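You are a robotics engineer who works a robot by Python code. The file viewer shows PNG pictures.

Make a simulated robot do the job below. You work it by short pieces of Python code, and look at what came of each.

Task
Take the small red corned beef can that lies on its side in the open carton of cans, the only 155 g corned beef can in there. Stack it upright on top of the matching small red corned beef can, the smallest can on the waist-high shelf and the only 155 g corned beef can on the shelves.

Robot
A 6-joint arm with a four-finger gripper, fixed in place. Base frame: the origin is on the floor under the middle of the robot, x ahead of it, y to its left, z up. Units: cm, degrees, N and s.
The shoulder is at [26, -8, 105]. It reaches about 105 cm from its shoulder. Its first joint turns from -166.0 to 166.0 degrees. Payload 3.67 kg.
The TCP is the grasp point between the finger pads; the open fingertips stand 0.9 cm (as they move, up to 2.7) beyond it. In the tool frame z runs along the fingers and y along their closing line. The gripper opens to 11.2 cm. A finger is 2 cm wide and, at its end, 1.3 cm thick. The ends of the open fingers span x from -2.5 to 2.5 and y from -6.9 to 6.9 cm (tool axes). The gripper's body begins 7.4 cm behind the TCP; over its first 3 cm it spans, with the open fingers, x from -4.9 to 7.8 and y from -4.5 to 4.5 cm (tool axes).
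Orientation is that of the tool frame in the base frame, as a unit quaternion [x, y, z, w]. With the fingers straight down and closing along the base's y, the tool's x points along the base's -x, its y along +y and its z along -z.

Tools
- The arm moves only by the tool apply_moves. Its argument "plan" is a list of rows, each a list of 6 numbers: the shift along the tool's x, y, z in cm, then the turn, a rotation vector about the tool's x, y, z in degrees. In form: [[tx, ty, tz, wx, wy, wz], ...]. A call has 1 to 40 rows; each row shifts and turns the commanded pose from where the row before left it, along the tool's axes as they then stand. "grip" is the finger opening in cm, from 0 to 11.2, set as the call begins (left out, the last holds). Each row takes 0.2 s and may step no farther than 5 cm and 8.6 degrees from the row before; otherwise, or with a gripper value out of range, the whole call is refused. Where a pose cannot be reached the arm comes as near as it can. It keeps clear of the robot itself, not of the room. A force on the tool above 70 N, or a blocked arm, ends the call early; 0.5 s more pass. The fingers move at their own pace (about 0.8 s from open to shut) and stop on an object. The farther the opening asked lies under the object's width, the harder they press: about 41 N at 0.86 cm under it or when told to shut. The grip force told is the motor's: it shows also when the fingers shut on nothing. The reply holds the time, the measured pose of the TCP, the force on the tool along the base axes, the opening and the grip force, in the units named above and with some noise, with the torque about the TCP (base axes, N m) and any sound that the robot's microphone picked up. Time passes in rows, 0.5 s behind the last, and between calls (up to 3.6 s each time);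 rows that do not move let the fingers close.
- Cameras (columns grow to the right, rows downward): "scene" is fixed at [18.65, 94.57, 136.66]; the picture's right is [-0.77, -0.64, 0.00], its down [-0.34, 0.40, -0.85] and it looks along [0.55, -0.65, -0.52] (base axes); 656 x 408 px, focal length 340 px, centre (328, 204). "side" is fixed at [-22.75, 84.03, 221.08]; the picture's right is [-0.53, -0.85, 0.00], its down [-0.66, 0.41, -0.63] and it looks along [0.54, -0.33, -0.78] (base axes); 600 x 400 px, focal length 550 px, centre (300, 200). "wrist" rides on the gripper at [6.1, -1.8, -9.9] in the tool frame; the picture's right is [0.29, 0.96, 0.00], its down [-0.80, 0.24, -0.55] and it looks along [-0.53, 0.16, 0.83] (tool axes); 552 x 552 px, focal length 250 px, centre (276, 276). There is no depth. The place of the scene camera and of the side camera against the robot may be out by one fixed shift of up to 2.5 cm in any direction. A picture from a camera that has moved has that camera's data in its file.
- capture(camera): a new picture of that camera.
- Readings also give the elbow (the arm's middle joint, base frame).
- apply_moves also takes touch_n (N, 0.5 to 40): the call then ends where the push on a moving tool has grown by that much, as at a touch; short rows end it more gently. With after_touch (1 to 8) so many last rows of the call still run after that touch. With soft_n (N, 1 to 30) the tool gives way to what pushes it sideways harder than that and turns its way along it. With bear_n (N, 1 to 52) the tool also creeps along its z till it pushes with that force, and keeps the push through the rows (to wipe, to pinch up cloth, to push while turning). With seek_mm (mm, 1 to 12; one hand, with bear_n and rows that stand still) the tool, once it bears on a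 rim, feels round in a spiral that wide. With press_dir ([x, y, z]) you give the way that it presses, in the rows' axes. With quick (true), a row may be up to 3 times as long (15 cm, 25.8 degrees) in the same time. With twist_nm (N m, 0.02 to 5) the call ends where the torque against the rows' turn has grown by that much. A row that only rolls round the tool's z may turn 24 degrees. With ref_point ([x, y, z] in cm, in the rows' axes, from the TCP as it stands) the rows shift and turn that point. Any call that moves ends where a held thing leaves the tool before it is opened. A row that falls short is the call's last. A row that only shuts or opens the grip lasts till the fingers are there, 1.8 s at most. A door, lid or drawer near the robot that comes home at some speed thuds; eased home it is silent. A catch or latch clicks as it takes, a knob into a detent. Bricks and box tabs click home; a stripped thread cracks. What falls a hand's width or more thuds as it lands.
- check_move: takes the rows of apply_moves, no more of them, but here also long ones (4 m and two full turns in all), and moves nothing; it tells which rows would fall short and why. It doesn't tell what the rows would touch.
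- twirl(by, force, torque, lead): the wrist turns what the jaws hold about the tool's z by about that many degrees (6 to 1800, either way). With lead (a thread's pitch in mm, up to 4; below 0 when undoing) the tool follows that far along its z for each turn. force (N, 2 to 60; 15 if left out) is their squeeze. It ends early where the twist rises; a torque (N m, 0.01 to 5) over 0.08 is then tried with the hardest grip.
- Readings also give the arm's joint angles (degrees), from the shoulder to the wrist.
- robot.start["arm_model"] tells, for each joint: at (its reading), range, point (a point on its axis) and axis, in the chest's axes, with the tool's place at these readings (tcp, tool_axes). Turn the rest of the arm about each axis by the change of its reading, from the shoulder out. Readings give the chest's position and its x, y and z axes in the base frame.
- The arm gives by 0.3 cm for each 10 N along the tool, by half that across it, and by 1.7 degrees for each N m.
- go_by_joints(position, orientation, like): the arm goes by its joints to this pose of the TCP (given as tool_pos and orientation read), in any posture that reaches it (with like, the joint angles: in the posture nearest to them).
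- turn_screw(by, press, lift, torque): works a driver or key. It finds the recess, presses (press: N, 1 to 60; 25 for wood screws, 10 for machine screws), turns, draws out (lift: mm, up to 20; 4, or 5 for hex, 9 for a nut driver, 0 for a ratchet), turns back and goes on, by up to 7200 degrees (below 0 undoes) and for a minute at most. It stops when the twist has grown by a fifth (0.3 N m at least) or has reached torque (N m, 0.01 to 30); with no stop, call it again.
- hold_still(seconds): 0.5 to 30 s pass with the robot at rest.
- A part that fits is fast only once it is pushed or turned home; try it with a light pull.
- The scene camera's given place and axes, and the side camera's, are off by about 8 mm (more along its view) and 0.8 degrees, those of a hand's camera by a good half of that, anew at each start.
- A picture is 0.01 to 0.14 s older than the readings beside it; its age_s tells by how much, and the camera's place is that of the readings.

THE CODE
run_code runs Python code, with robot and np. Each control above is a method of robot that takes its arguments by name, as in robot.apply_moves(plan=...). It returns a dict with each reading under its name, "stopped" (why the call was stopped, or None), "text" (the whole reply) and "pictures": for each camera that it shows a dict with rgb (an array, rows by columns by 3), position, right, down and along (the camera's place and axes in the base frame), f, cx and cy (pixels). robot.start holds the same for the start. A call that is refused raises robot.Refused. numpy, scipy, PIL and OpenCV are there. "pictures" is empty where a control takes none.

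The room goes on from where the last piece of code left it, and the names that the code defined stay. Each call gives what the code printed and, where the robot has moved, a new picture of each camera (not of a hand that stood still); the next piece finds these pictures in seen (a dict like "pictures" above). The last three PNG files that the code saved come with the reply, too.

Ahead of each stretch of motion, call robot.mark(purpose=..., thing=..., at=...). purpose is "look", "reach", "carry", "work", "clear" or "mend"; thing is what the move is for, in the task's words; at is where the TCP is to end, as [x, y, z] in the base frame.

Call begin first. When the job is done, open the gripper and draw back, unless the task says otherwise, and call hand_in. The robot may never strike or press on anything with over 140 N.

Request:
begin()

```text
The code runs in /workdir/runs/start0.
t: 0.0
tool_pos: [52.6, 7.19, 121.53]
orientation: [-0.001, 1.0, 0.001, 0.0]
force: [0.3, -0.1, 0.2]
ft_torque: [0.01, 0.01, 0.0]
gripper_width: 11.22
gripper_force: 0.0
joint angles: [-43.0, -16.2, 0.0, 114.7, 0.0, 81.6, 43.0]
elbow: [19.96, -13.5, 146.63]
chest position: [26.04, -0.04, 104.89]
chest axes: [[1.0, -0.0002, -0.0012], [0.0002, 1.0, 0.0002], [0.0012, -0.0002, 1.0]]
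at 0 s; pictures: scene, wrist, side
```

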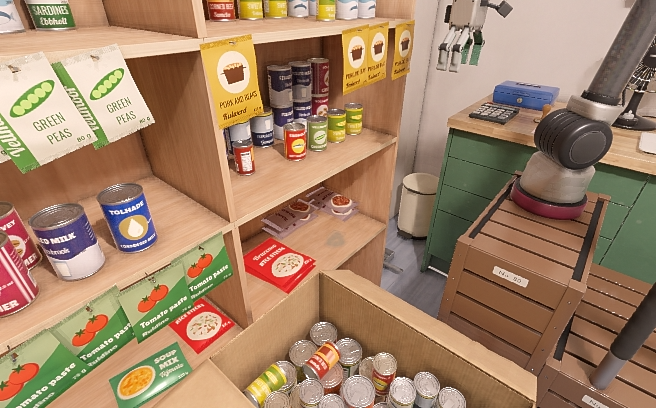

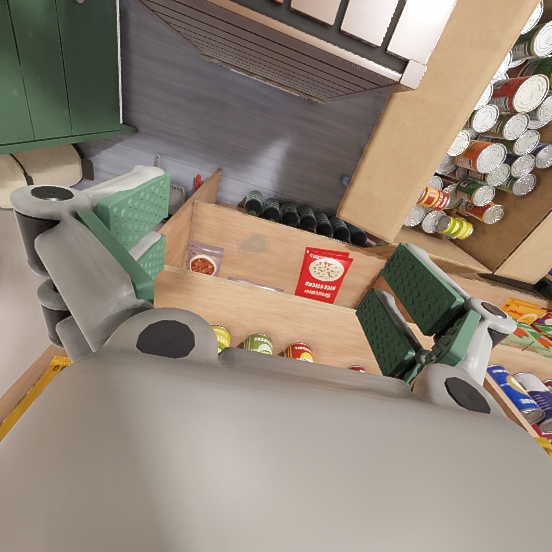

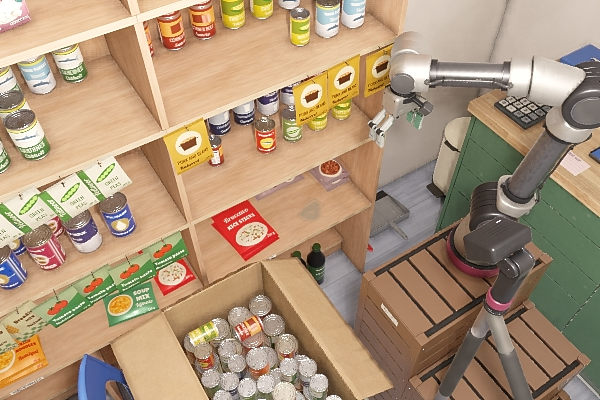

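```python
import numpy as np, cv2
from PIL import Image
print(robot.start.keys())
for k,v in robot.start.items():
    if k not in('pictures',): print(k, v)
P=robot.start['pictures']
for n,p in P.items():
    print(n,{k:v for k,v in p.items() if k!='rgb'}, p['rgb'].shape)
def crop(p,box,s,name):
    im=Image.fromarray(p['rgb']).crop(box)
    im=im.resize((im.width*s,im.height*s),Image.LANCZOS); im.save(name)
crop(P['scene'],(190,20,420,200),5,'a.png')
crop(P['scene'],(220,290,480,408),5,'b.png')
crop(P['side'],(150,270,360,400),6,'c.png')
```

```text
dict_keys(['stopped', 'text', 't', 'tool_pos', 'orientation', 'force', 'ft_torque', 'gripper_width', 'gripper_force', 'joint angles', 'elbow', 'chest position', 'chest axes', 'pictures', 'arm_model'])
stopped None
text t: 0.0
tool_pos: [52.6, 7.19, 121.53]
orientation: [-0.001, 1.0, 0.001, 0.0]
force: [0.3, -0.1, 0.2]
ft_torque: [0.01, 0.01, 0.0]
gripper_width: 11.22
gripper_force: 0.0
joint angles: [-43.0, -16.2, 0.0, 114.7, 0.0, 81.6, 43.0]
elbow: [19.96, -13.5, 146.63]
chest position: [26.04, -0.04, 104.89]
chest axes: [[1.0, -0.0002, -0.0012], [0.0002, 1.0, 0.0002], [0.0012, -0.0002, 1.0]]
t 0.0
tool_pos [52.6, 7.19, 121.53]
orientation [-0.001, 1.0, 0.001, 0.0]
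force [0.3, -0.1, 0.2]
ft_torque [0.01, 0.01, 0.0]
gripper_width 11.22
gripper_force 0.0
joint angles [-43.0, -16.2, 0.0, 114.7, 0.0, 81.6, 43.0]
elbow [19.96, -13.5, 146.63]
chest position [26.04, -0.04, 104.89]
chest axes [[1.0, -0.0002, -0.0012], [0.0002, 1.0, 0.0002], [0.0012, -0.0002, 1.0]]
arm_model {'at': [-42.97, -16.24, 0.0, 114.66, 0.0, 81.59, 42.97], 'range': [[-164.0, 164.0], [-84.0, 118.0], [0.0, 0.0], [2.0, 147.0], [-164.0, 164.0], [-115.0, 115.0], [-172.0, 172.0]], 'point': [[-0.1, -7.98, -14.89], [-0.12, -7.98, 0.11], [-2.74, -10.4, 12.32], [-6.04, -13.44, 41.93], [3.1, -4.92, 44.14], [26.31, 7.27, 40.42], [26.32, 7.27, 33.42]], 'axis': [[0.0012, -0.0002, -1.0], [-0.6817, 0.7317, -0.0009], [0.0, 0.0, 0.0], [-0.6817, 0.7317, -0.0009], [0.724, 0.6743, -0.1456], [-0.6817, 0.7317, -0.0009], [0.0011, -0.0002, -1.0]], 'slides': [False, False, False, False, False, False, False], 'tcp': [26.34, 7.26, 16.77], 'tool_axes': [[-1.0, -0.0001, -0.0011], [-0.0001, 1.0, -0.0002], [0.0011, -0.0002, -1.0]]}
scene {'position': array([ 18.65,  94.57, 136.66]), 'right': array([-0.7679, -0.6406,  0.    ]), 'down': array([-0.3354,  0.402 , -0.852 ]), 'along': array([ 0.5458, -0.6542, -0.5236]), 'f': 339.5, 'cx': 328.0, 'cy': 204.0, 'age_s': 0.044} (408, 656, 3)
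wrist {'position': array([ 46.48,   5.39, 131.32]), 'right': array([-0.2886,  0.9574,  0.0011]), 'down': array([0.7972, 0.2397, 0.554 ]), 'along': array([ 0.5302,  0.1608, -0.8326]), 'f': 249.5, 'cx': 276.0, 'cy': 276.0, 'age_s': 0.031} (552, 552, 3)
side {'position': array([-22.75,  84.03, 221.08]), 'right': array([-0.5281, -0.8492,  0.    ]), 'down': array([-0.6592,  0.41  , -0.6303]), 'along': array([ 0.5353, -0.3329, -0.7763]), 'f': 549.5, 'cx': 300.0, 'cy': 200.0, 'age_s': 0.1} (400, 600, 3)
at 0 s; pictures: a.png, b.png, c.png
```

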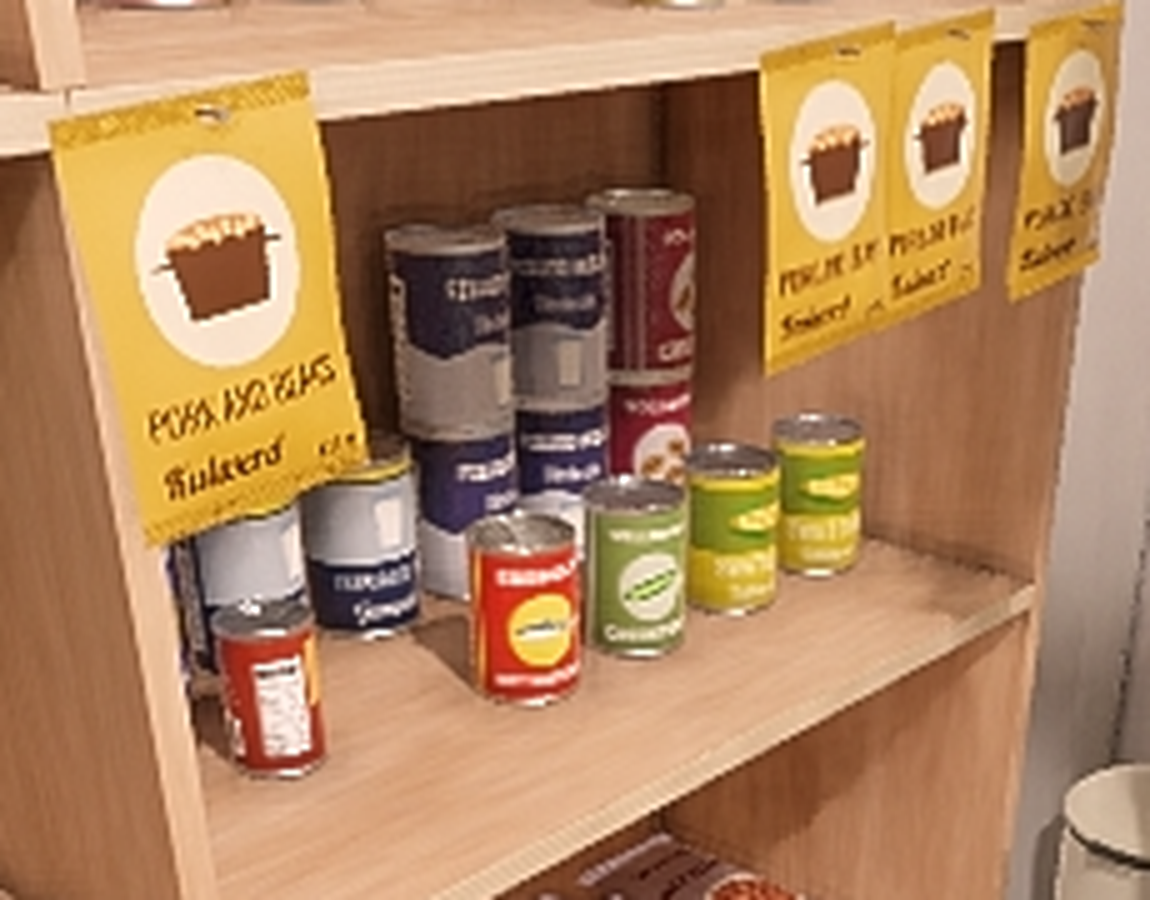

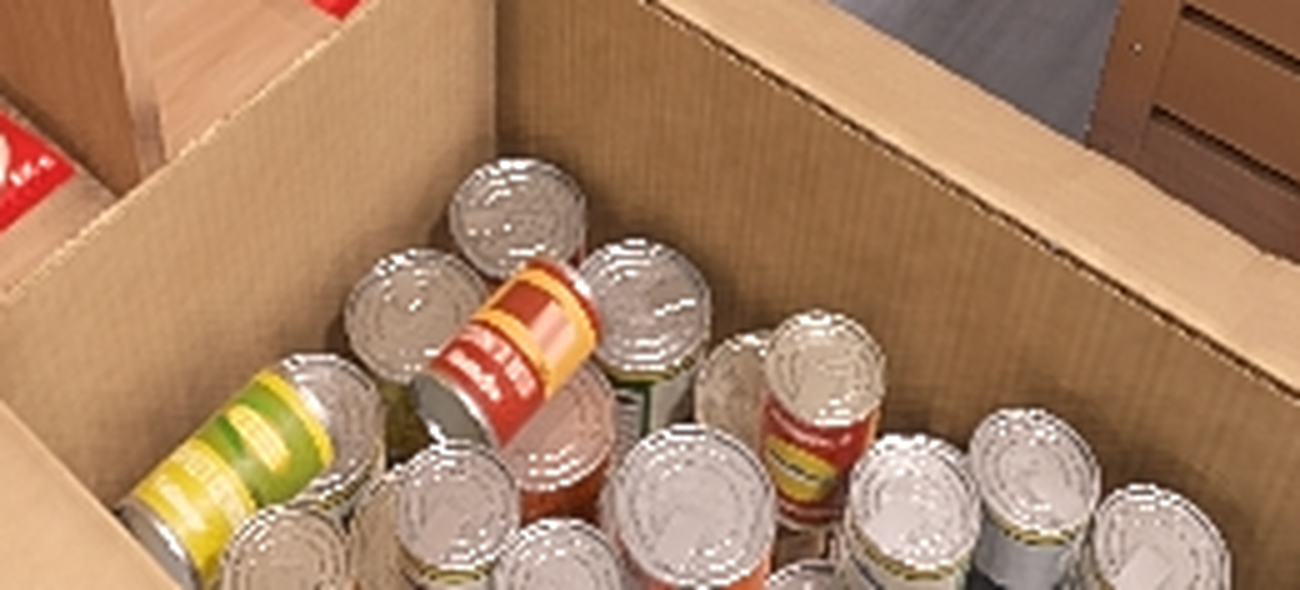

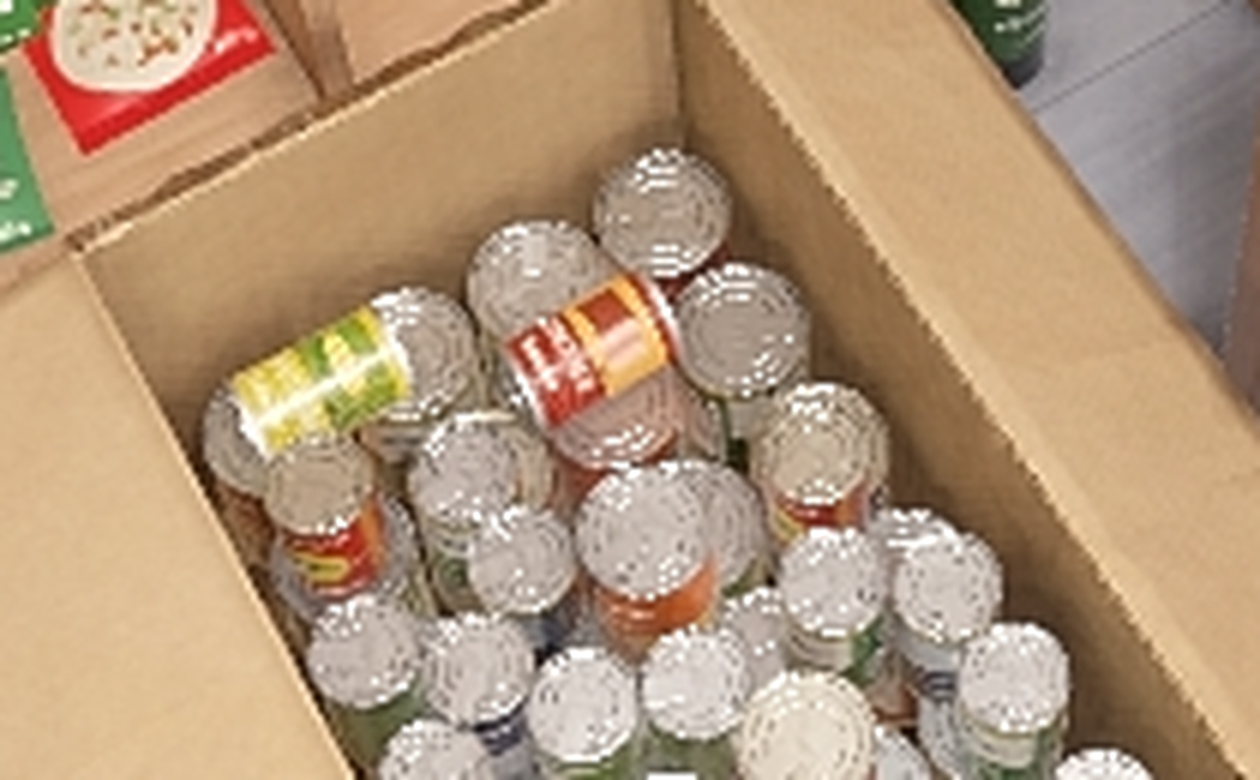

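```python
crop(P['side'],(150,70,400,210),5,'a.png')
crop(P['wrist'],(390,130,552,270),7,'b.png')
crop(P['wrist'],(190,300,400,400),6,'c.png')
```

```text
at 0 s; pictures: a.png, b.png, c.png
```

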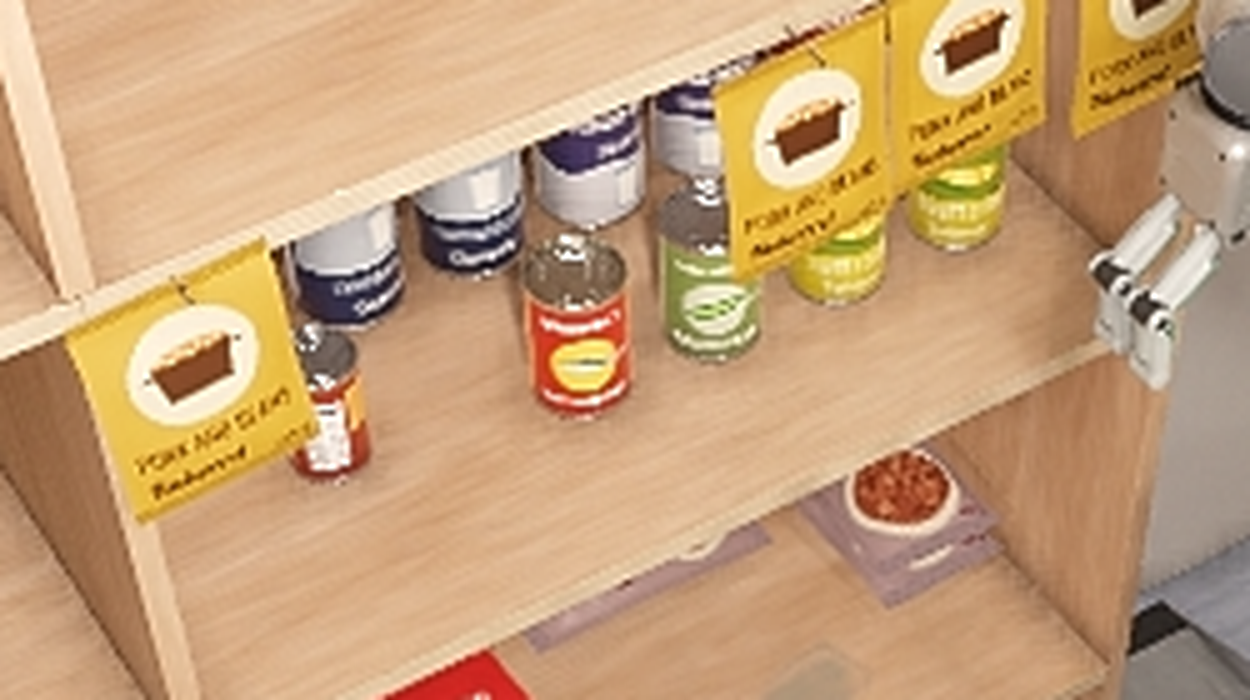

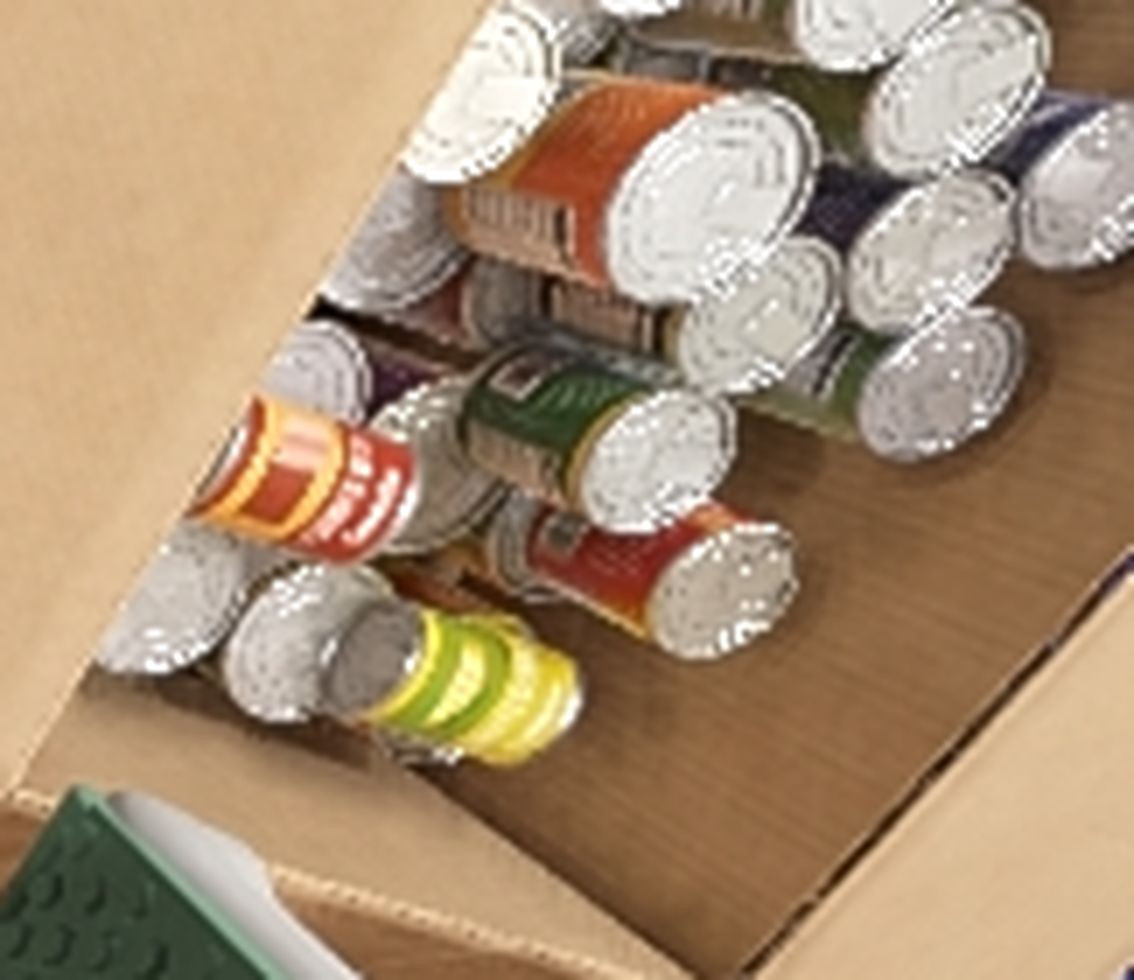

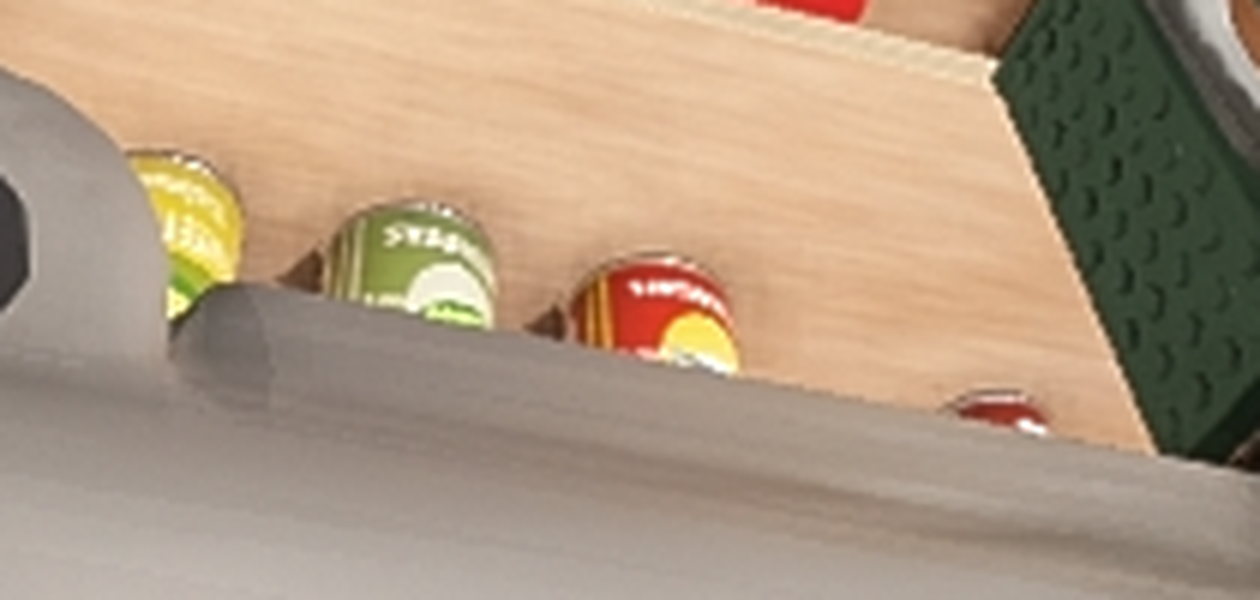

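```python
def ray(p,u,v):
    d=np.array(p['along'])+np.array(p['right'])*(u-p['cx'])/p['f']+np.array(p['down'])*(v-p['cy'])/p['f']
    return np.array(p['position'],float), d/np.linalg.norm(d)
def tri(*obs):
    A=np.zeros((3,3));b=np.zeros(3);R=[]
    for p,u,v in obs:
        o,d=ray(p,u,v);M=np.eye(3)-np.outer(d,d);A+=M;b+=M@o;R.append((o,M))
    x=np.linalg.solve(A,b)
    return x.round(2),[round(float(np.linalg.norm(M@(x-o))),2) for o,M in R]
def proj(p,X):
    X=np.atleast_2d(X)-np.array(p['position'])
    z=X@np.array(p['along'])
    return np.stack([p['cx']+p['f']*(X@np.array(p['right']))/z,p['cy']+p['f']*(X@np.array(p['down']))/z],-1)
def onz(p,u,v,z):
    o,d=ray(p,u,v);return (o+d*(z-o[2])/d[2]).round(2)
S,D,W=P['scene'],P['side'],P['wrist']
sa=lambda x,y:(S,190+x/5,20+y/5)
sb=lambda x,y:(S,220+x/5,290+y/5)
dc=lambda x,y:(D,150+x/6,270+y/6)
da=lambda x,y:(D,150+x/5,70+y/5)
wb=lambda x,y:(W,390+x/7,130+y/7)
wc=lambda x,y:(W,190+x/6,300+y/6)
print('lying can centre',tri(sb(507,357),dc(592,350)),tri(sb(507,357),dc(592,350),wb(308,480)))
print('corn centre',tri(sb(225,480),dc(322,378)),tri(sb(225,480),dc(322,378),wb(450,680)))
print('orange big top',tri(sb(693,505),dc(645,530)),tri(sb(693,505),dc(645,530),wb(712,195)))
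print('green top',tri(sb(458,503),dc(472,470)),tri(sb(458,503),dc(472,470),wb(657,460)))
print('pink top',tri(sb(553,425),dc(615,410)))
print('t1',tri(sb(517,218),dc(663,212)))
print('t2',tri(sb(418,315),dc(538,283)))
print('t3',tri(sb(643,305),dc(742,328)))
print('t4',tri(sb(825,367),dc(820,442)))
print('target top',tri(sa(262,615),da(323,350)))
print('target bottom',tri(sa(281,757),da(332,458)))
print('sard top',tri(sa(522,532),da(574,267)))
print('sard bot',tri(sa(528,682),da(583,385)))
print('pea top',tri(sa(634,495),da(708,212)))
print('pkt L tl',tri(sa(50,122),da(68,332)))
print('pkt L tr',tri(sa(305,70),da(265,238)))
print('pkt L bl',tri(sa(148,548),da(140,523)))
print('pkt L br',tri(sa(370,462),da(320,432)))
print('pkt R tl',tri(sa(760,55),da(716,88)))
print('pkt R bl',tri(sa(768,375),da(735,282)))
print('shelf R corner',tri(sa(1033,587),da(1120,335)))
print('shelf L corner',tri((S,232,222),(D,188,223)))
print('upper shelf L',tri(sa(80,90),da(92,290)))
print('carton corner',tri((S,319,272),(D,262,262)))
print('carton corner2',tri((S,209,360),(D,163,311)))
```

```text
lying can centre (array([52.53, 56.45, 59.75]), [0.04, 0.04]) (array([53.47, 55.9 , 58.04]), [0.33, 0.31, 0.31])
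corn centre (array([58.95, 69.23, 59.01]), [0.02, 0.02]) (array([59.94, 68.76, 56.88]), [0.21, 0.3, 0.21])
orange big top (array([39.25, 60.09, 66.98]), [0.12, 0.12]) (array([40.32, 59.18, 64.22]), [0.54, 0.47, 0.24])
green top (array([47.37, 65.59, 65.23]), [0.02, 0.02]) (array([48.47, 65.01, 62.97]), [0.39, 0.31, 0.26])
pink top (array([49.46, 56.81, 58.  ]), [0.17, 0.17])
t1 (array([58.48, 48.87, 57.86]), [0.07, 0.07])
t2 (array([58.33, 56.78, 58.08]), [0.04, 0.04])
t3 (array([50.06, 48.7 , 57.88]), [0.15, 0.15])
t4 (array([38.99, 50.25, 65.52]), [0.36, 0.36])
target top (array([ 92.34,  42.79, 102.69]), [0.25, 0.25])
target bottom (array([90.84, 43.92, 95.08]), [0.27, 0.27])
sard top (array([ 88.8 ,  26.81, 104.13]), [0.65, 0.65])
sard bot (array([88.12, 27.32, 94.86]), [0.39, 0.39])
pea top (array([ 88.62,  17.18, 104.11]), [0.73, 0.73])
pkt L tl (array([ 73.13,  61.88, 130.03]), [0.29, 0.29])
pkt L tr (array([ 73.09,  51.48, 130.89]), [0.38, 0.38])
pkt L bl (array([ 73.52,  60.76, 115.46]), [0.3, 0.3])
pkt L br (array([ 73.26,  50.29, 116.47]), [0.51, 0.51])
pkt R tl (array([ 71.76,  26.75, 130.03]), [0.56, 0.56])
pkt R bl (array([ 71.95,  25.49, 115.61]), [0.67, 0.67])
shelf R corner (array([71.44, -3.28, 96.6 ]), [1.03, 1.03])
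shelf L corner (array([73.73, 61.46, 94.88]), [0.27, 0.27])
upper shelf L (array([ 74.31,  59.93, 130.77]), [0.36, 0.36])
carton corner (array([63.46, 44.55, 74.27]), [0.03, 0.03])
carton corner2 (array([64.25, 77.73, 73.65]), [0.09, 0.09])
at 0 s; pictures: none, as the robot has not moved
```

```python
from scipy.spatial.transform import Rotation as Rot, Slerp
from scipy.optimize import least_squares
AM=robot.start['arm_model']
CP=np.array(robot.start['chest position']);CA=np.array(robot.start['chest axes'])
def fk(q,full=False):
    R=np.eye(3);t=np.zeros(3);pts=[]
    for i in range(7):
        a=np.array(AM['axis'][i]);p=np.array(AM['point'][i])
        pts.append(R@p+t)
        if np.linalg.norm(a)<.5: continue
        r=Rot.from_rotvec(a/np.linalg.norm(a)*np.radians(q[i]-AM['at'][i])).as_matrix()
        t=R@(p-r@p)+t;R=R@r
    pos=CP+CA.T@(R@np.array(AM['tcp'])+t)
    Rt=CA.T@R@np.array(AM['tool_axes']).T
    if full: return pos,Rt,np.array([CP+CA.T@p for p in pts])
    return pos,Rt
idx=[0,1,3,4,5,6]
lo=np.array([AM['range'][i][0] for i in idx]);hi=np.array([AM['range'][i][1] for i in idx])
def ik(pos,R,q0,bound=True):
    def f(x):
        q=np.zeros(7);q[idx]=x;p,r=fk(q)
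        return np.r_[p-pos,30*Rot.from_matrix(r@R.T).as_rotvec()]
    x0=np.array(q0,float)[idx]
    s=least_squares(f,np.clip(x0,lo+.01,hi-.01),bounds=(lo,hi)) if bound else least_squares(f,x0,method='lm')
    q=np.zeros(7);q[idx]=s.x
    return q,np.linalg.norm(s.fun)
q0=np.array(robot.start['joint angles'])
print(fk(q0,True))
def frame(x,z):
    z=np.array(z,float);z/=np.linalg.norm(z);x=np.array(x,float);x-=z*(x@z);x/=np.linalg.norm(x)
    return np.stack([x,np.cross(z,x),z],1)
def allik(pos,R,n=40):
    rng=np.random.default_rng(0);out=[]
    for k in range(n):
        q=np.zeros(7);q[idx]=rng.uniform(lo,hi)
        q,e=ik(np.array(pos,float),R,q)
        if e<.05 and not any(np.abs(q-o).max()<2 for o in out): out.append(q)
    return [o.round(0).tolist() for o in out]
# can axis ends
print('top end',onz(*sb(570,290),59.7),onz(*dc(655,312),59.7),onz(*wb(222,462),58))
print('bot end',onz(*sb(452,418),59.7),onz(*dc(528,385),59.7),onz(*wb(385,500),58))
for nm,x in(('A',[0,-1,0]),('B',[0,1,0])):
    print(nm,allik([53.5,56,58.5],frame(x,[0,0,-1])))
for yaw in(10,20,30):
  z=[np.cos(np.radians(yaw)),np.sin(np.radians(yaw)),0]
  for nm,x in(('A',[0,0,1]),('B',[0,0,-1])):
    print(yaw,nm,allik([91,43,106],frame(x,z),25))
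```

```text
(array([ 52.38617616,   7.21832794, 121.58271041]), array([[-1.00000057e+00,  9.90435069e-05, -1.24898828e-03],
       [ 1.00841526e-04,  9.99999486e-01, -1.07140314e-03],
       [ 1.24882121e-03, -1.07117808e-03, -1.00000001e+00]]), array([[ 25.920536  ,  -8.017002  ,  89.998524  ],
       [ 25.91853757,  -8.01999905, 104.998548  ],
       [ 23.3202111 , -10.43746672, 117.21368865],
       [ 20.07185284, -13.47033963, 146.83015045],
       [ 29.21398561,  -4.94573497, 149.01343543],
       [ 52.41173153,   7.24893623, 145.23271545],
       [ 52.40528815,   7.24283714, 138.23270875]]))
top end [52.56 51.52 59.7 ] [52.67 52.54 59.7 ] [54.18 52.09 58.  ]
bot end [52.54 60.5  59.7 ] [52.53 60.27 59.7 ] [53.57 59.61 58.  ]
A [[-72.0, 80.0, 0.0, 61.0, -0.0, 39.0, -18.0]]
B [[-72.0, 80.0, 0.0, 61.0, -0.0, 39.0, 162.0]]
10 A [[-52.0, 48.0, 0.0, 80.0, 55.0, -54.0, 140.0], [-43.0, 47.0, 0.0, 97.0, -141.0, 60.0, -22.0]]
10 B [[-43.0, 47.0, 0.0, 97.0, -141.0, 60.0, 158.0], [-52.0, 48.0, 0.0, 80.0, 56.0, -54.0, -40.0]]
20 A [[-50.0, 46.0, 0.0, 87.0, 40.0, -50.0, 151.0], [-39.0, 45.0, 0.0, 99.0, -157.0, 56.0, -13.0]]
20 B [[-39.0, 45.0, 0.0, 99.0, -157.0, 56.0, 167.0], [-50.0, 46.0, 0.0, 87.0, 40.0, -50.0, -29.0]]
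30 A [[-47.0, 44.0, 0.0, 93.0, 23.0, -49.0, 164.0]]
30 B [[-47.0, 44.0, 0.0, 93.0, 23.0, -49.0, -16.0]]
at 0 s; pictures: none, as the robot has not moved
```

```python
def overlay(p,box,s,name,pts=(),lines=()):
    im=np.array(Image.fromarray(p['rgb']).crop(box).resize(((box[2]-box[0])*s,(box[3]-box[1])*s),Image.LANCZOS))
    cv=lambda X:((proj(p,X)-np.array(box[:2]))*s)
    for X in pts:
        u=cv(X)[0];cv2.circle(im,(int(u[0]),int(u[1])),4,(0,255,255),-1)
    for L in lines:
        cv2.polylines(im,[cv(np.array(L)).round().astype(np.int32)],False,(0,255,255),1,cv2.LINE_AA)
    Image.fromarray(im).save(name)
p0=np.array(robot.start['tool_pos']);R0=Rot.from_quat(robot.start['orientation']).as_matrix()
tp=[[0,0,0],[6.1,-1.8,-9.9],[0,0,-23.65]]+[[x,y,.9] for x in(-2.5,2.5) for y in(-6.9,-5.6,5.6,6.9)]
pts=[p0+R0@np.array(t) for t in tp]
box=[[p0+R0@np.array([x,y,z]) for x,y in((-4.9,-4.5),(7.8,-4.5),(7.8,4.5),(-4.9,4.5),(-4.9,-4.5))] for z in(-7.4,-10.4)]
overlay(S,(420,0,530,90),10,'a.png',pts,box)
overlay(D,(350,20,470,160),8,'b.png',pts,box)
overlay(D,(340,0,600,330),4,'c.png',list(fk(q0,True)[2]))
```

```text
at 0 s; pictures: a.png, b.png, c.png
```

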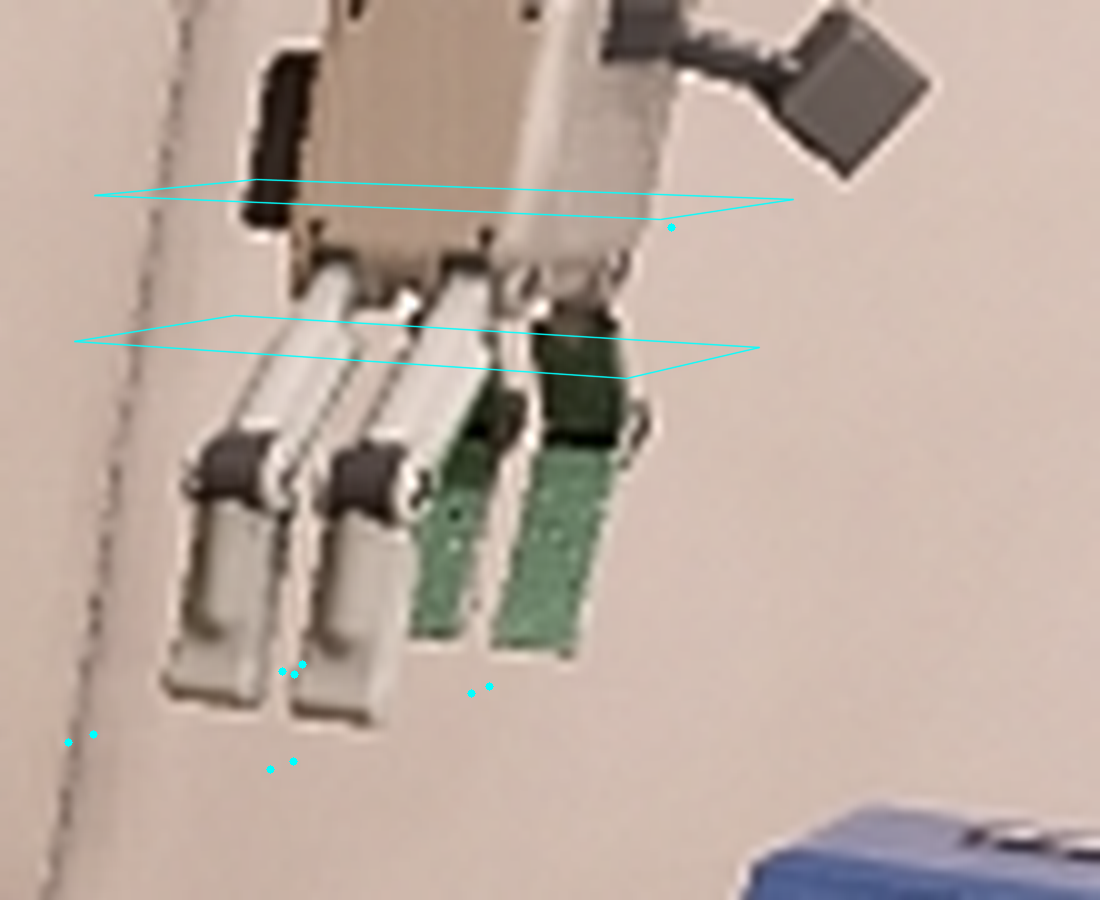

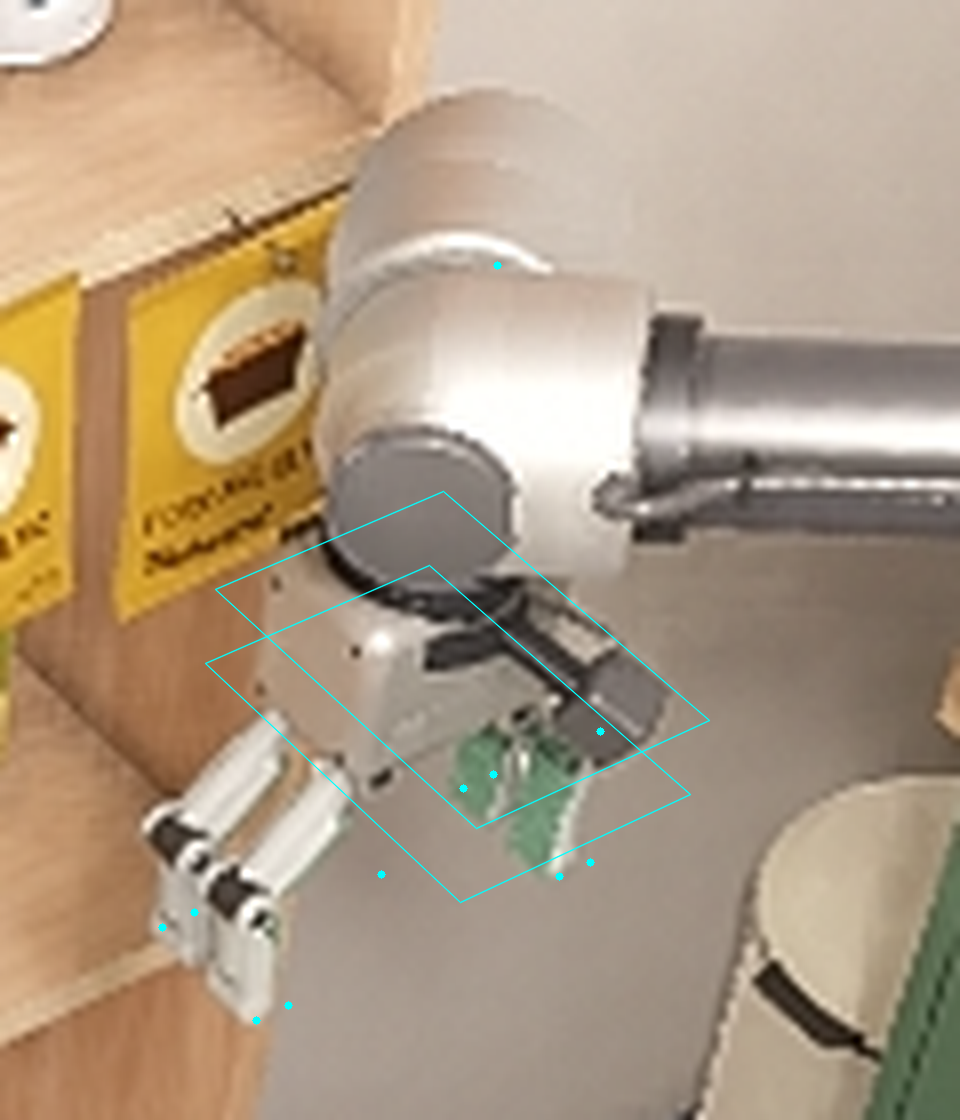

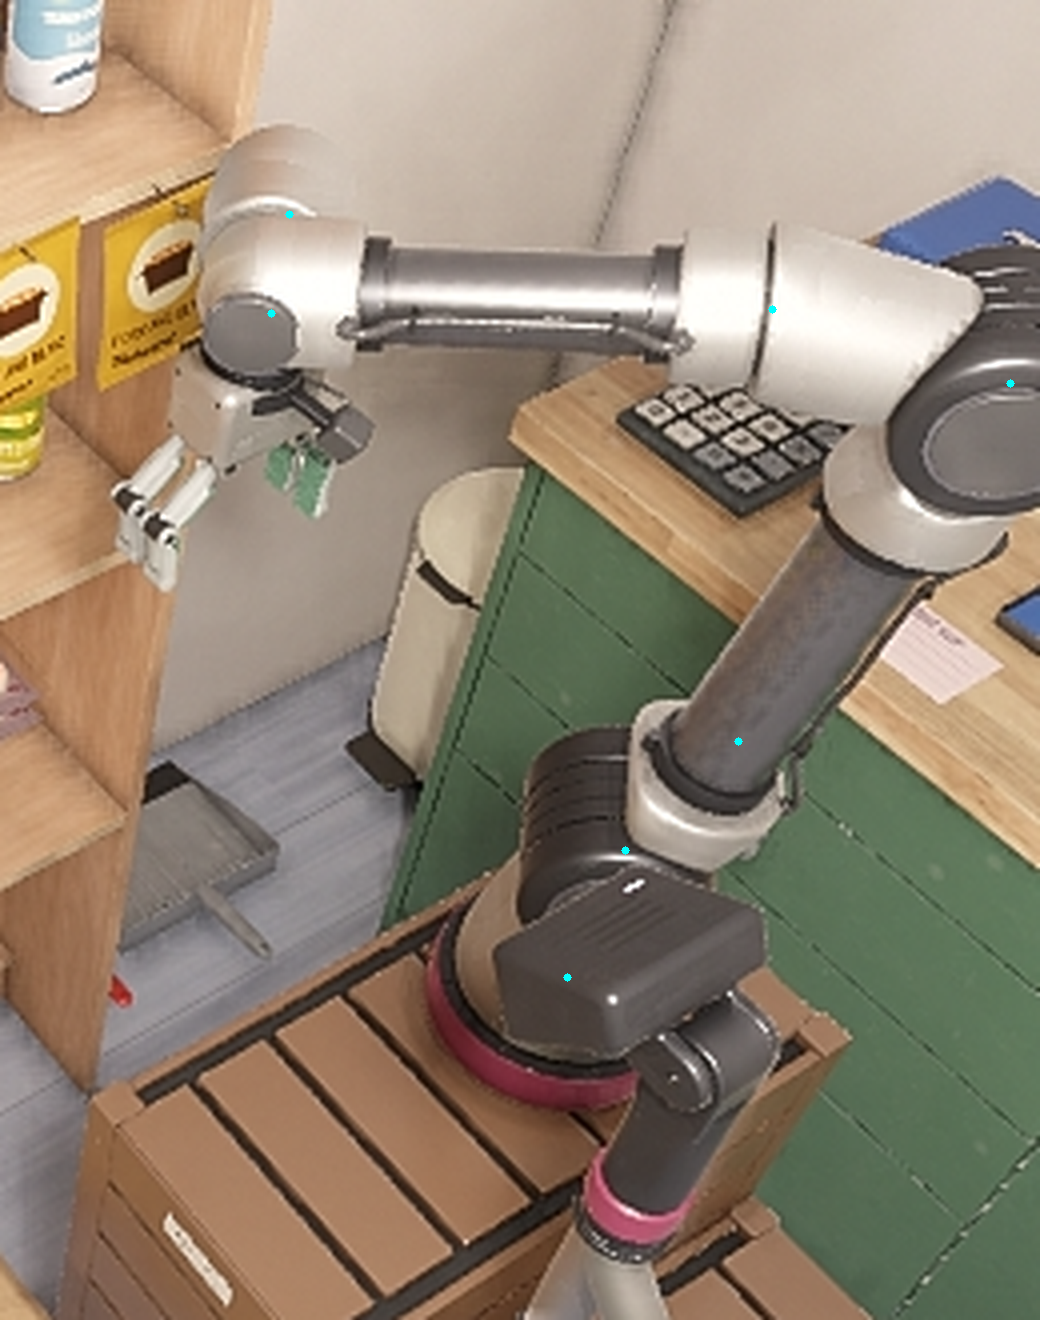

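```python
def zdir(yaw,pitch=0):
    y,p=np.radians([yaw,pitch]);return np.array([np.cos(y)*np.cos(p),np.sin(y)*np.cos(p),np.sin(p)])
def simpath(wps,q,n=10,verbose=True):
    for (pa,Ra),(pb,Rb) in zip(wps[:-1],wps[1:]):
        sl=Slerp([0,1],Rot.from_matrix([Ra,Rb]))
        for s in np.linspace(0,1,n+1)[1:]:
            p=np.array(pa)*(1-s)+np.array(pb)*s
            q,e=ik(p,sl(s).as_matrix(),q,False)
            if verbose: print(p.round(0),q.round(0),round(e,2))
        if verbose: print()
    return q
Rg=frame([-.05,1,0],[0,0,-1])
qg,_=ik(np.array([53.5,56,80]),Rg,[-72,60,0,70,0,40,160]);print(qg)
for yaw in (15,):
    Rp=frame([0,0,-1],zdir(yaw))
    T=np.array([92,43,107.])
    q=simpath([([53.5,56,80],Rg),(T-27*zdir(yaw),Rp),(T,Rp)],qg)
for yaw in(10,15,20):
  Rp=frame([0,0,-1],zdir(yaw))
  for qq in([-50,46,0,87,40,-50,-29],[-39,45,0,99,-157,56,167]):
    q,e=ik(np.array([92,43,105.]),Rp,qq);p,r,pts=fk(q,True)
    a5=pts[4];j6=pts[5];ax6=np.cross(j6-a5,r[:,2]);
    # forearm end = J6 point shifted 6.9 cm along J6 axis
    dq=q.copy();dq[5]+=1;ax6=Rot.from_matrix(fk(dq)[1]@r.T).as_rotvec();ax6/=np.linalg.norm(ax6)
    print(yaw,q.round(0),'elbow',pts[3].round(0),'j6',j6.round(1),'forearm end',(j6+6.9*ax6).round(1),'cap',(j6+12*ax6).round(1))
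```

```text
[-7.23734461e+01  5.73102290e+01  0.00000000e+00  7.22948134e+01
 -5.06347372e-03  5.04007591e+01  1.59508539e+02]
[55. 54. 83.] [-74.  54.   0.  77. -12.  52. 161.] 0.0
[56. 52. 85.] [-76.  51.   0.  82. -24.  54. 163.] 0.0
[57. 50. 88.] [-77.  48.   0.  89. -36.  55. 164.] 0.0
[58. 48. 91.] [-77.  45.   0.  96. -49.  57. 166.] 0.0
[60. 46. 94.] [-77.  42.   0. 104. -62.  59. 168.] 0.0
[61. 44. 96.] [-76.  38.   0. 111. -75.  61. 170.] 0.0
[62. 42. 99.] [-74.  35.   0. 119. -89.  65. 172.] 0.0
[ 63.  40. 102.] [ -71.   32.    0.  126. -103.   69.  173.] 0.0
[ 65.  38. 104.] [ -66.   30.    0.  133. -118.   74.  172.] 0.0
[ 66.  36. 107.] [ -59.   27.    0.  138. -135.   79.  169.] 0.0

[ 69.  37. 107.] [ -56.   28.    0.  134. -138.   77.  169.] 0.0
[ 71.  37. 107.] [ -54.   30.    0.  131. -140.   75.  168.] 0.0
[ 74.  38. 107.] [ -51.   31.    0.  127. -142.   73.  167.] 0.0
[ 76.  39. 107.] [ -49.   33.    0.  124. -143.   71.  166.] 0.0
[ 79.  40. 107.] [ -48.   35.    0.  120. -145.   69.  166.] 0.0
[ 82.  40. 107.] [ -46.   37.    0.  115. -146.   66.  165.] 0.0
[ 84.  41. 107.] [ -44.   39.    0.  111. -147.   64.  164.] 0.0
[ 87.  42. 107.] [ -43.   41.    0.  107. -148.   62.  163.] 0.0
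[ 89.  42. 107.] [ -42.   43.    0.  102. -148.   59.  162.] 0.0
[ 92.  43. 107.] [ -41.   45.    0.   97. -149.   56.  161.] 0.0

10 [-51.  49.   0.  79.  55. -54. -40.] elbow [ 48.  19. 130.] j6 [ 68.7  38.9 105. ] forearm end [ 67.8  44.1 109.4] cap [ 67.1  48.  112.7]
10 [ -43.   48.    0.   95. -141.   60.  158.] elbow [ 51.  15. 130.] j6 [ 68.7  38.9 105. ] forearm end [ 69.8  32.6 102.4] cap [ 70.6  27.9 100.5]
15 [-50.  48.   0.  82.  48. -52. -34.] elbow [ 48.  18. 130.] j6 [ 69.2  36.9 105. ] forearm end [ 67.7  42.4 108.9] cap [ 66.6  46.5 111.7]
15 [ -41.   47.    0.   97. -149.   58.  162.] elbow [ 52.  14. 131.] j6 [ 69.2  36.9 105. ] forearm end [ 70.9  30.5 102.9] cap [ 72.1  25.8 101.4]
20 [-49.  47.   0.  86.  40. -50. -28.] elbow [ 48.  18. 131.] j6 [ 69.8  34.9 105. ] forearm end [ 67.7  40.7 108.2] cap [ 66.1  44.9 110.6]
20 [ -38.   46.    0.   97. -158.   56.  167.] elbow [ 52.  13. 131.] j6 [ 69.8  34.9 105. ] forearm end [ 72.1  28.6 103.4] cap [ 73.8  23.9 102.3]
at 0 s; pictures: none, as the robot has not moved
```

```python
print('flap corner',tri((S,347,270),(D,293,257),(W,337,215)))
print('carton corner',tri((S,319,272),(D,262,262),wb(10,795)))
def pose(r): return np.array(r['tool_pos'],float),Rot.from_quat(r['orientation']).as_matrix()
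def rows_from(poses):
    rows=[]
    for (pa,Ra),(pb,Rb) in zip(poses[:-1],poses[1:]):
        rows.append(np.r_[Ra.T@(pb-pa),np.degrees(Rot.from_matrix(Ra.T@Rb).as_rotvec())].tolist())
    return rows
def timed(fun,vmax=4.2,wmax=7.0,ramp=3,nmin=3):
    s=np.linspace(0,1,401);Ps=[fun(x) for x in s]
    c=[0]
    for (pa,Ra),(pb,Rb) in zip(Ps[:-1],Ps[1:]):
        c.append(c[-1]+max(np.linalg.norm(pb-pa)/vmax,np.degrees(Rot.from_matrix(Ra.T@Rb).magnitude())/wmax,1e-9))
    c=np.array(c);n=nmin
    while True:
        k=np.arange(n);w=np.minimum(1,np.minimum((k+1)/(ramp+1),(n-k)/(ramp+1)))
        if w.sum()>=c[-1]:break
        n+=1
    u=np.r_[0,np.cumsum(w)]/w.sum()*c[-1]
    return [fun(float(np.clip(np.interp(x,c,s),0,1))) for x in u]
def bez(ctrl,s):
    c=[np.array(x,float) for x in ctrl]
    while len(c)>1:c=[a*(1-s)+b*s for a,b in zip(c[:-1],c[1:])]
    return c[0]
def path(ctrl,Ra,Rb,s0=0,s1=1):
    rv=Rot.from_matrix(Ra.T@Rb).as_rotvec()
    return lambda s:(bez(ctrl,s),Ra@Rot.from_rotvec(rv*np.clip((s-s0)/(s1-s0),0,1)).as_matrix())
def graspR(axis_bot,tilt=10):
    a=np.array(axis_bot,float);a/=np.linalg.norm(a)
    dn=np.array([0,0,-1.]);dn-=a*(a@dn);dn/=np.linalg.norm(dn)
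    t=np.radians(tilt);return frame(a,dn*np.cos(t)+a*np.sin(t))
Rg=graspR([-.04,1,0]);G=np.array([53.6,56,58.3]);pre=G-16*Rg[:,2]
ps=timed(path([p0,[53,35,118],pre-22*Rg[:,2],pre],R0,Rg,0,.9))
rows=rows_from(ps);print(len(rows))
q=q0
for p,R in ps[::2]:
    q,e=ik(p,R,q,False);print(p.round(1),q.round(0))
print(robot.check_move(plan=rows)['text'])
```

```text
flap corner (array([65.68, 30.02, 62.75]), [0.89, 1.57, 0.84])
carton corner (array([65.32, 43.19, 71.76]), [0.57, 0.71, 0.46])
20
[ 52.6   7.2 121.5] [-43. -16.   0. 115.   0.  81.  42.]
[ 52.6  10.3 121.1] [-46. -14.   0. 113.   1.  80.  50.]
[ 52.8  17.4 119.2] [-53.  -7.   0. 110.   2.  77.  65.]
[ 53.  25. 116.] [-59.   1.   0. 106.   3.  71.  81.]
[ 53.1  32.1 111.4] [-62.  10.   0. 103.   4.  65.  95.]
[ 53.3  38.2 105.7] [-65.  18.   0. 100.   5.  58. 109.]
[53.5 43.3 99.2] [-67.  27.   0.  97.   6.  51. 121.]
[53.6 47.5 91.9] [-68.  36.   0.  94.   7.  43. 134.]
[53.7 50.6 84.2] [-69.  45.   0.  91.   7.  36. 146.]
[53.7 52.6 77.1] [-70.  53.   0.  87.   7.  31. 152.]
[53.7 53.2 74.1] [-70.  57.   0.  85.   8.  29. 151.]
every row is in reach
at 0 s; pictures: scene, wrist, side
```

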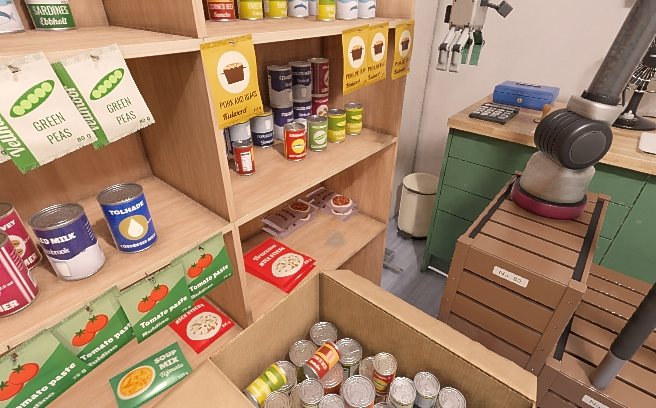

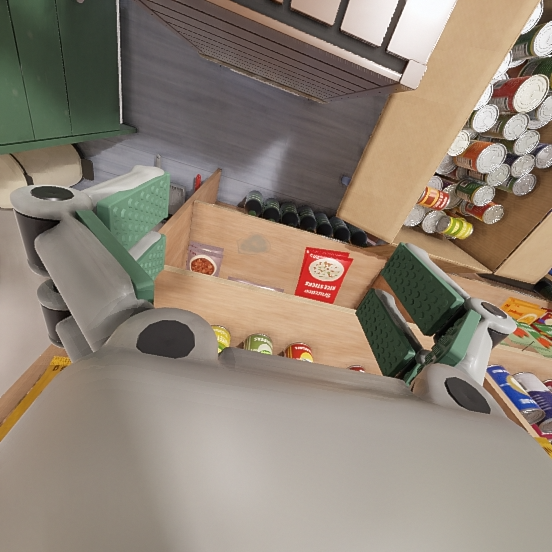

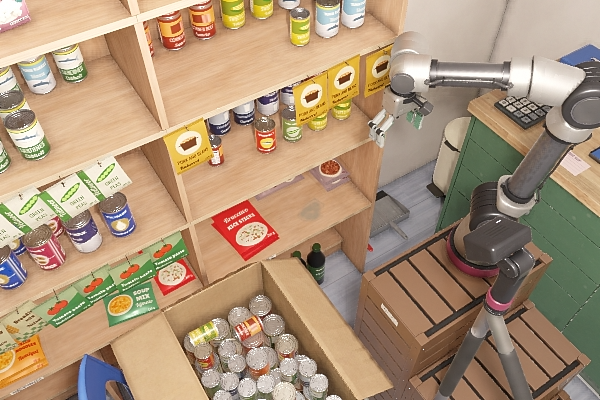

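```python
pre=G-14*Rg[:,2]
ps=timed(path([p0,[53,35,118],pre-22*Rg[:,2],pre],R0,Rg,0,.9))
robot.mark(purpose="reach",thing="small red corned beef can lying in the carton",at=G.tolist())
r1=robot.apply_moves(plan=rows_from(ps),grip=8.2)
print(r1['text']);print(pre,Rot.from_matrix(Rg).as_quat())
cmd=ps[-1]
```

```text
t: 5.5
tool_pos: [53.59, 53.47, 72.07]
orientation: [0.691, 0.718, 0.06, -0.063]
force: [0.8, 0.4, -0.2]
ft_torque: [0.0, 0.04, 0.01]
gripper_width: 8.16
gripper_force: 0.1
joint angles: [-70.4, 58.3, 0.0, 84.7, 8.1, 27.9, 151.3]
elbow: [38.59, 28.05, 123.89]
joints allow a turn about the tool's z of: [20.0, -320.0]
chest position: [26.2, 0.09, 104.77]
chest axes: [[1.0, 0.0, -0.0013], [0.0, 1.0, -0.0015], [0.0013, 0.0015, 1.0]]
[53.69716528 53.57086804 72.08730854] [ 0.69019542  0.71835517  0.06038428 -0.06284793]
at 5 s; pictures: scene, wrist, side
```

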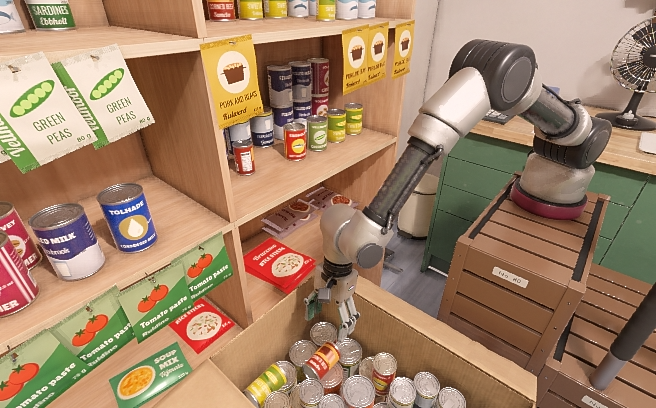

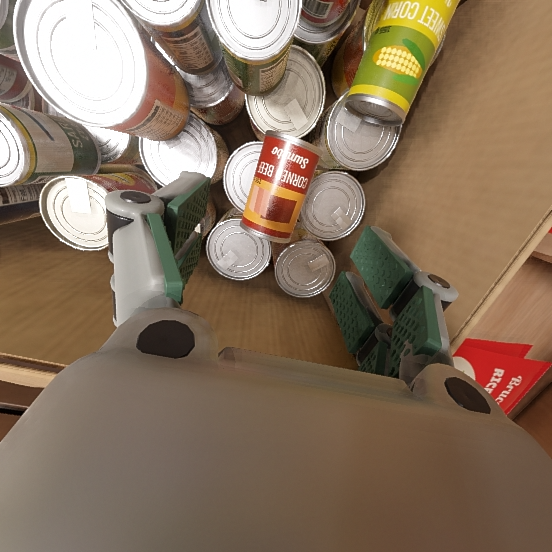

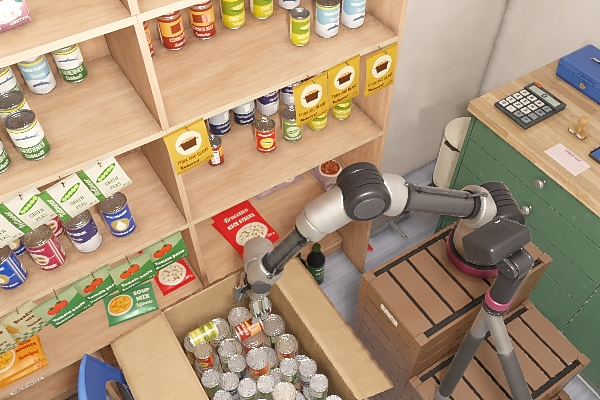

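```python
W1,S1,D1=seen['wrist'],seen['scene'],seen['side']
print({k:v for k,v in W1.items() if k!='rgb'})
crop(W1,(190,100,390,310),5,'a.png')
crop(W1,(0,0,552,320),2,'b.png')
crop(S1,(280,250,400,390),8,'c.png')
```

```text
{'position': array([51.65, 57.71, 82.96]), 'right': array([0.9454, 0.3221, 0.0503]), 'down': array([ 0.2754, -0.8717,  0.4053]), 'along': array([ 0.1743, -0.3693, -0.9128]), 'f': 249.5, 'cx': 276.0, 'cy': 276.0, 'age_s': 0.038}
at 5 s; pictures: a.png, b.png, c.png
```

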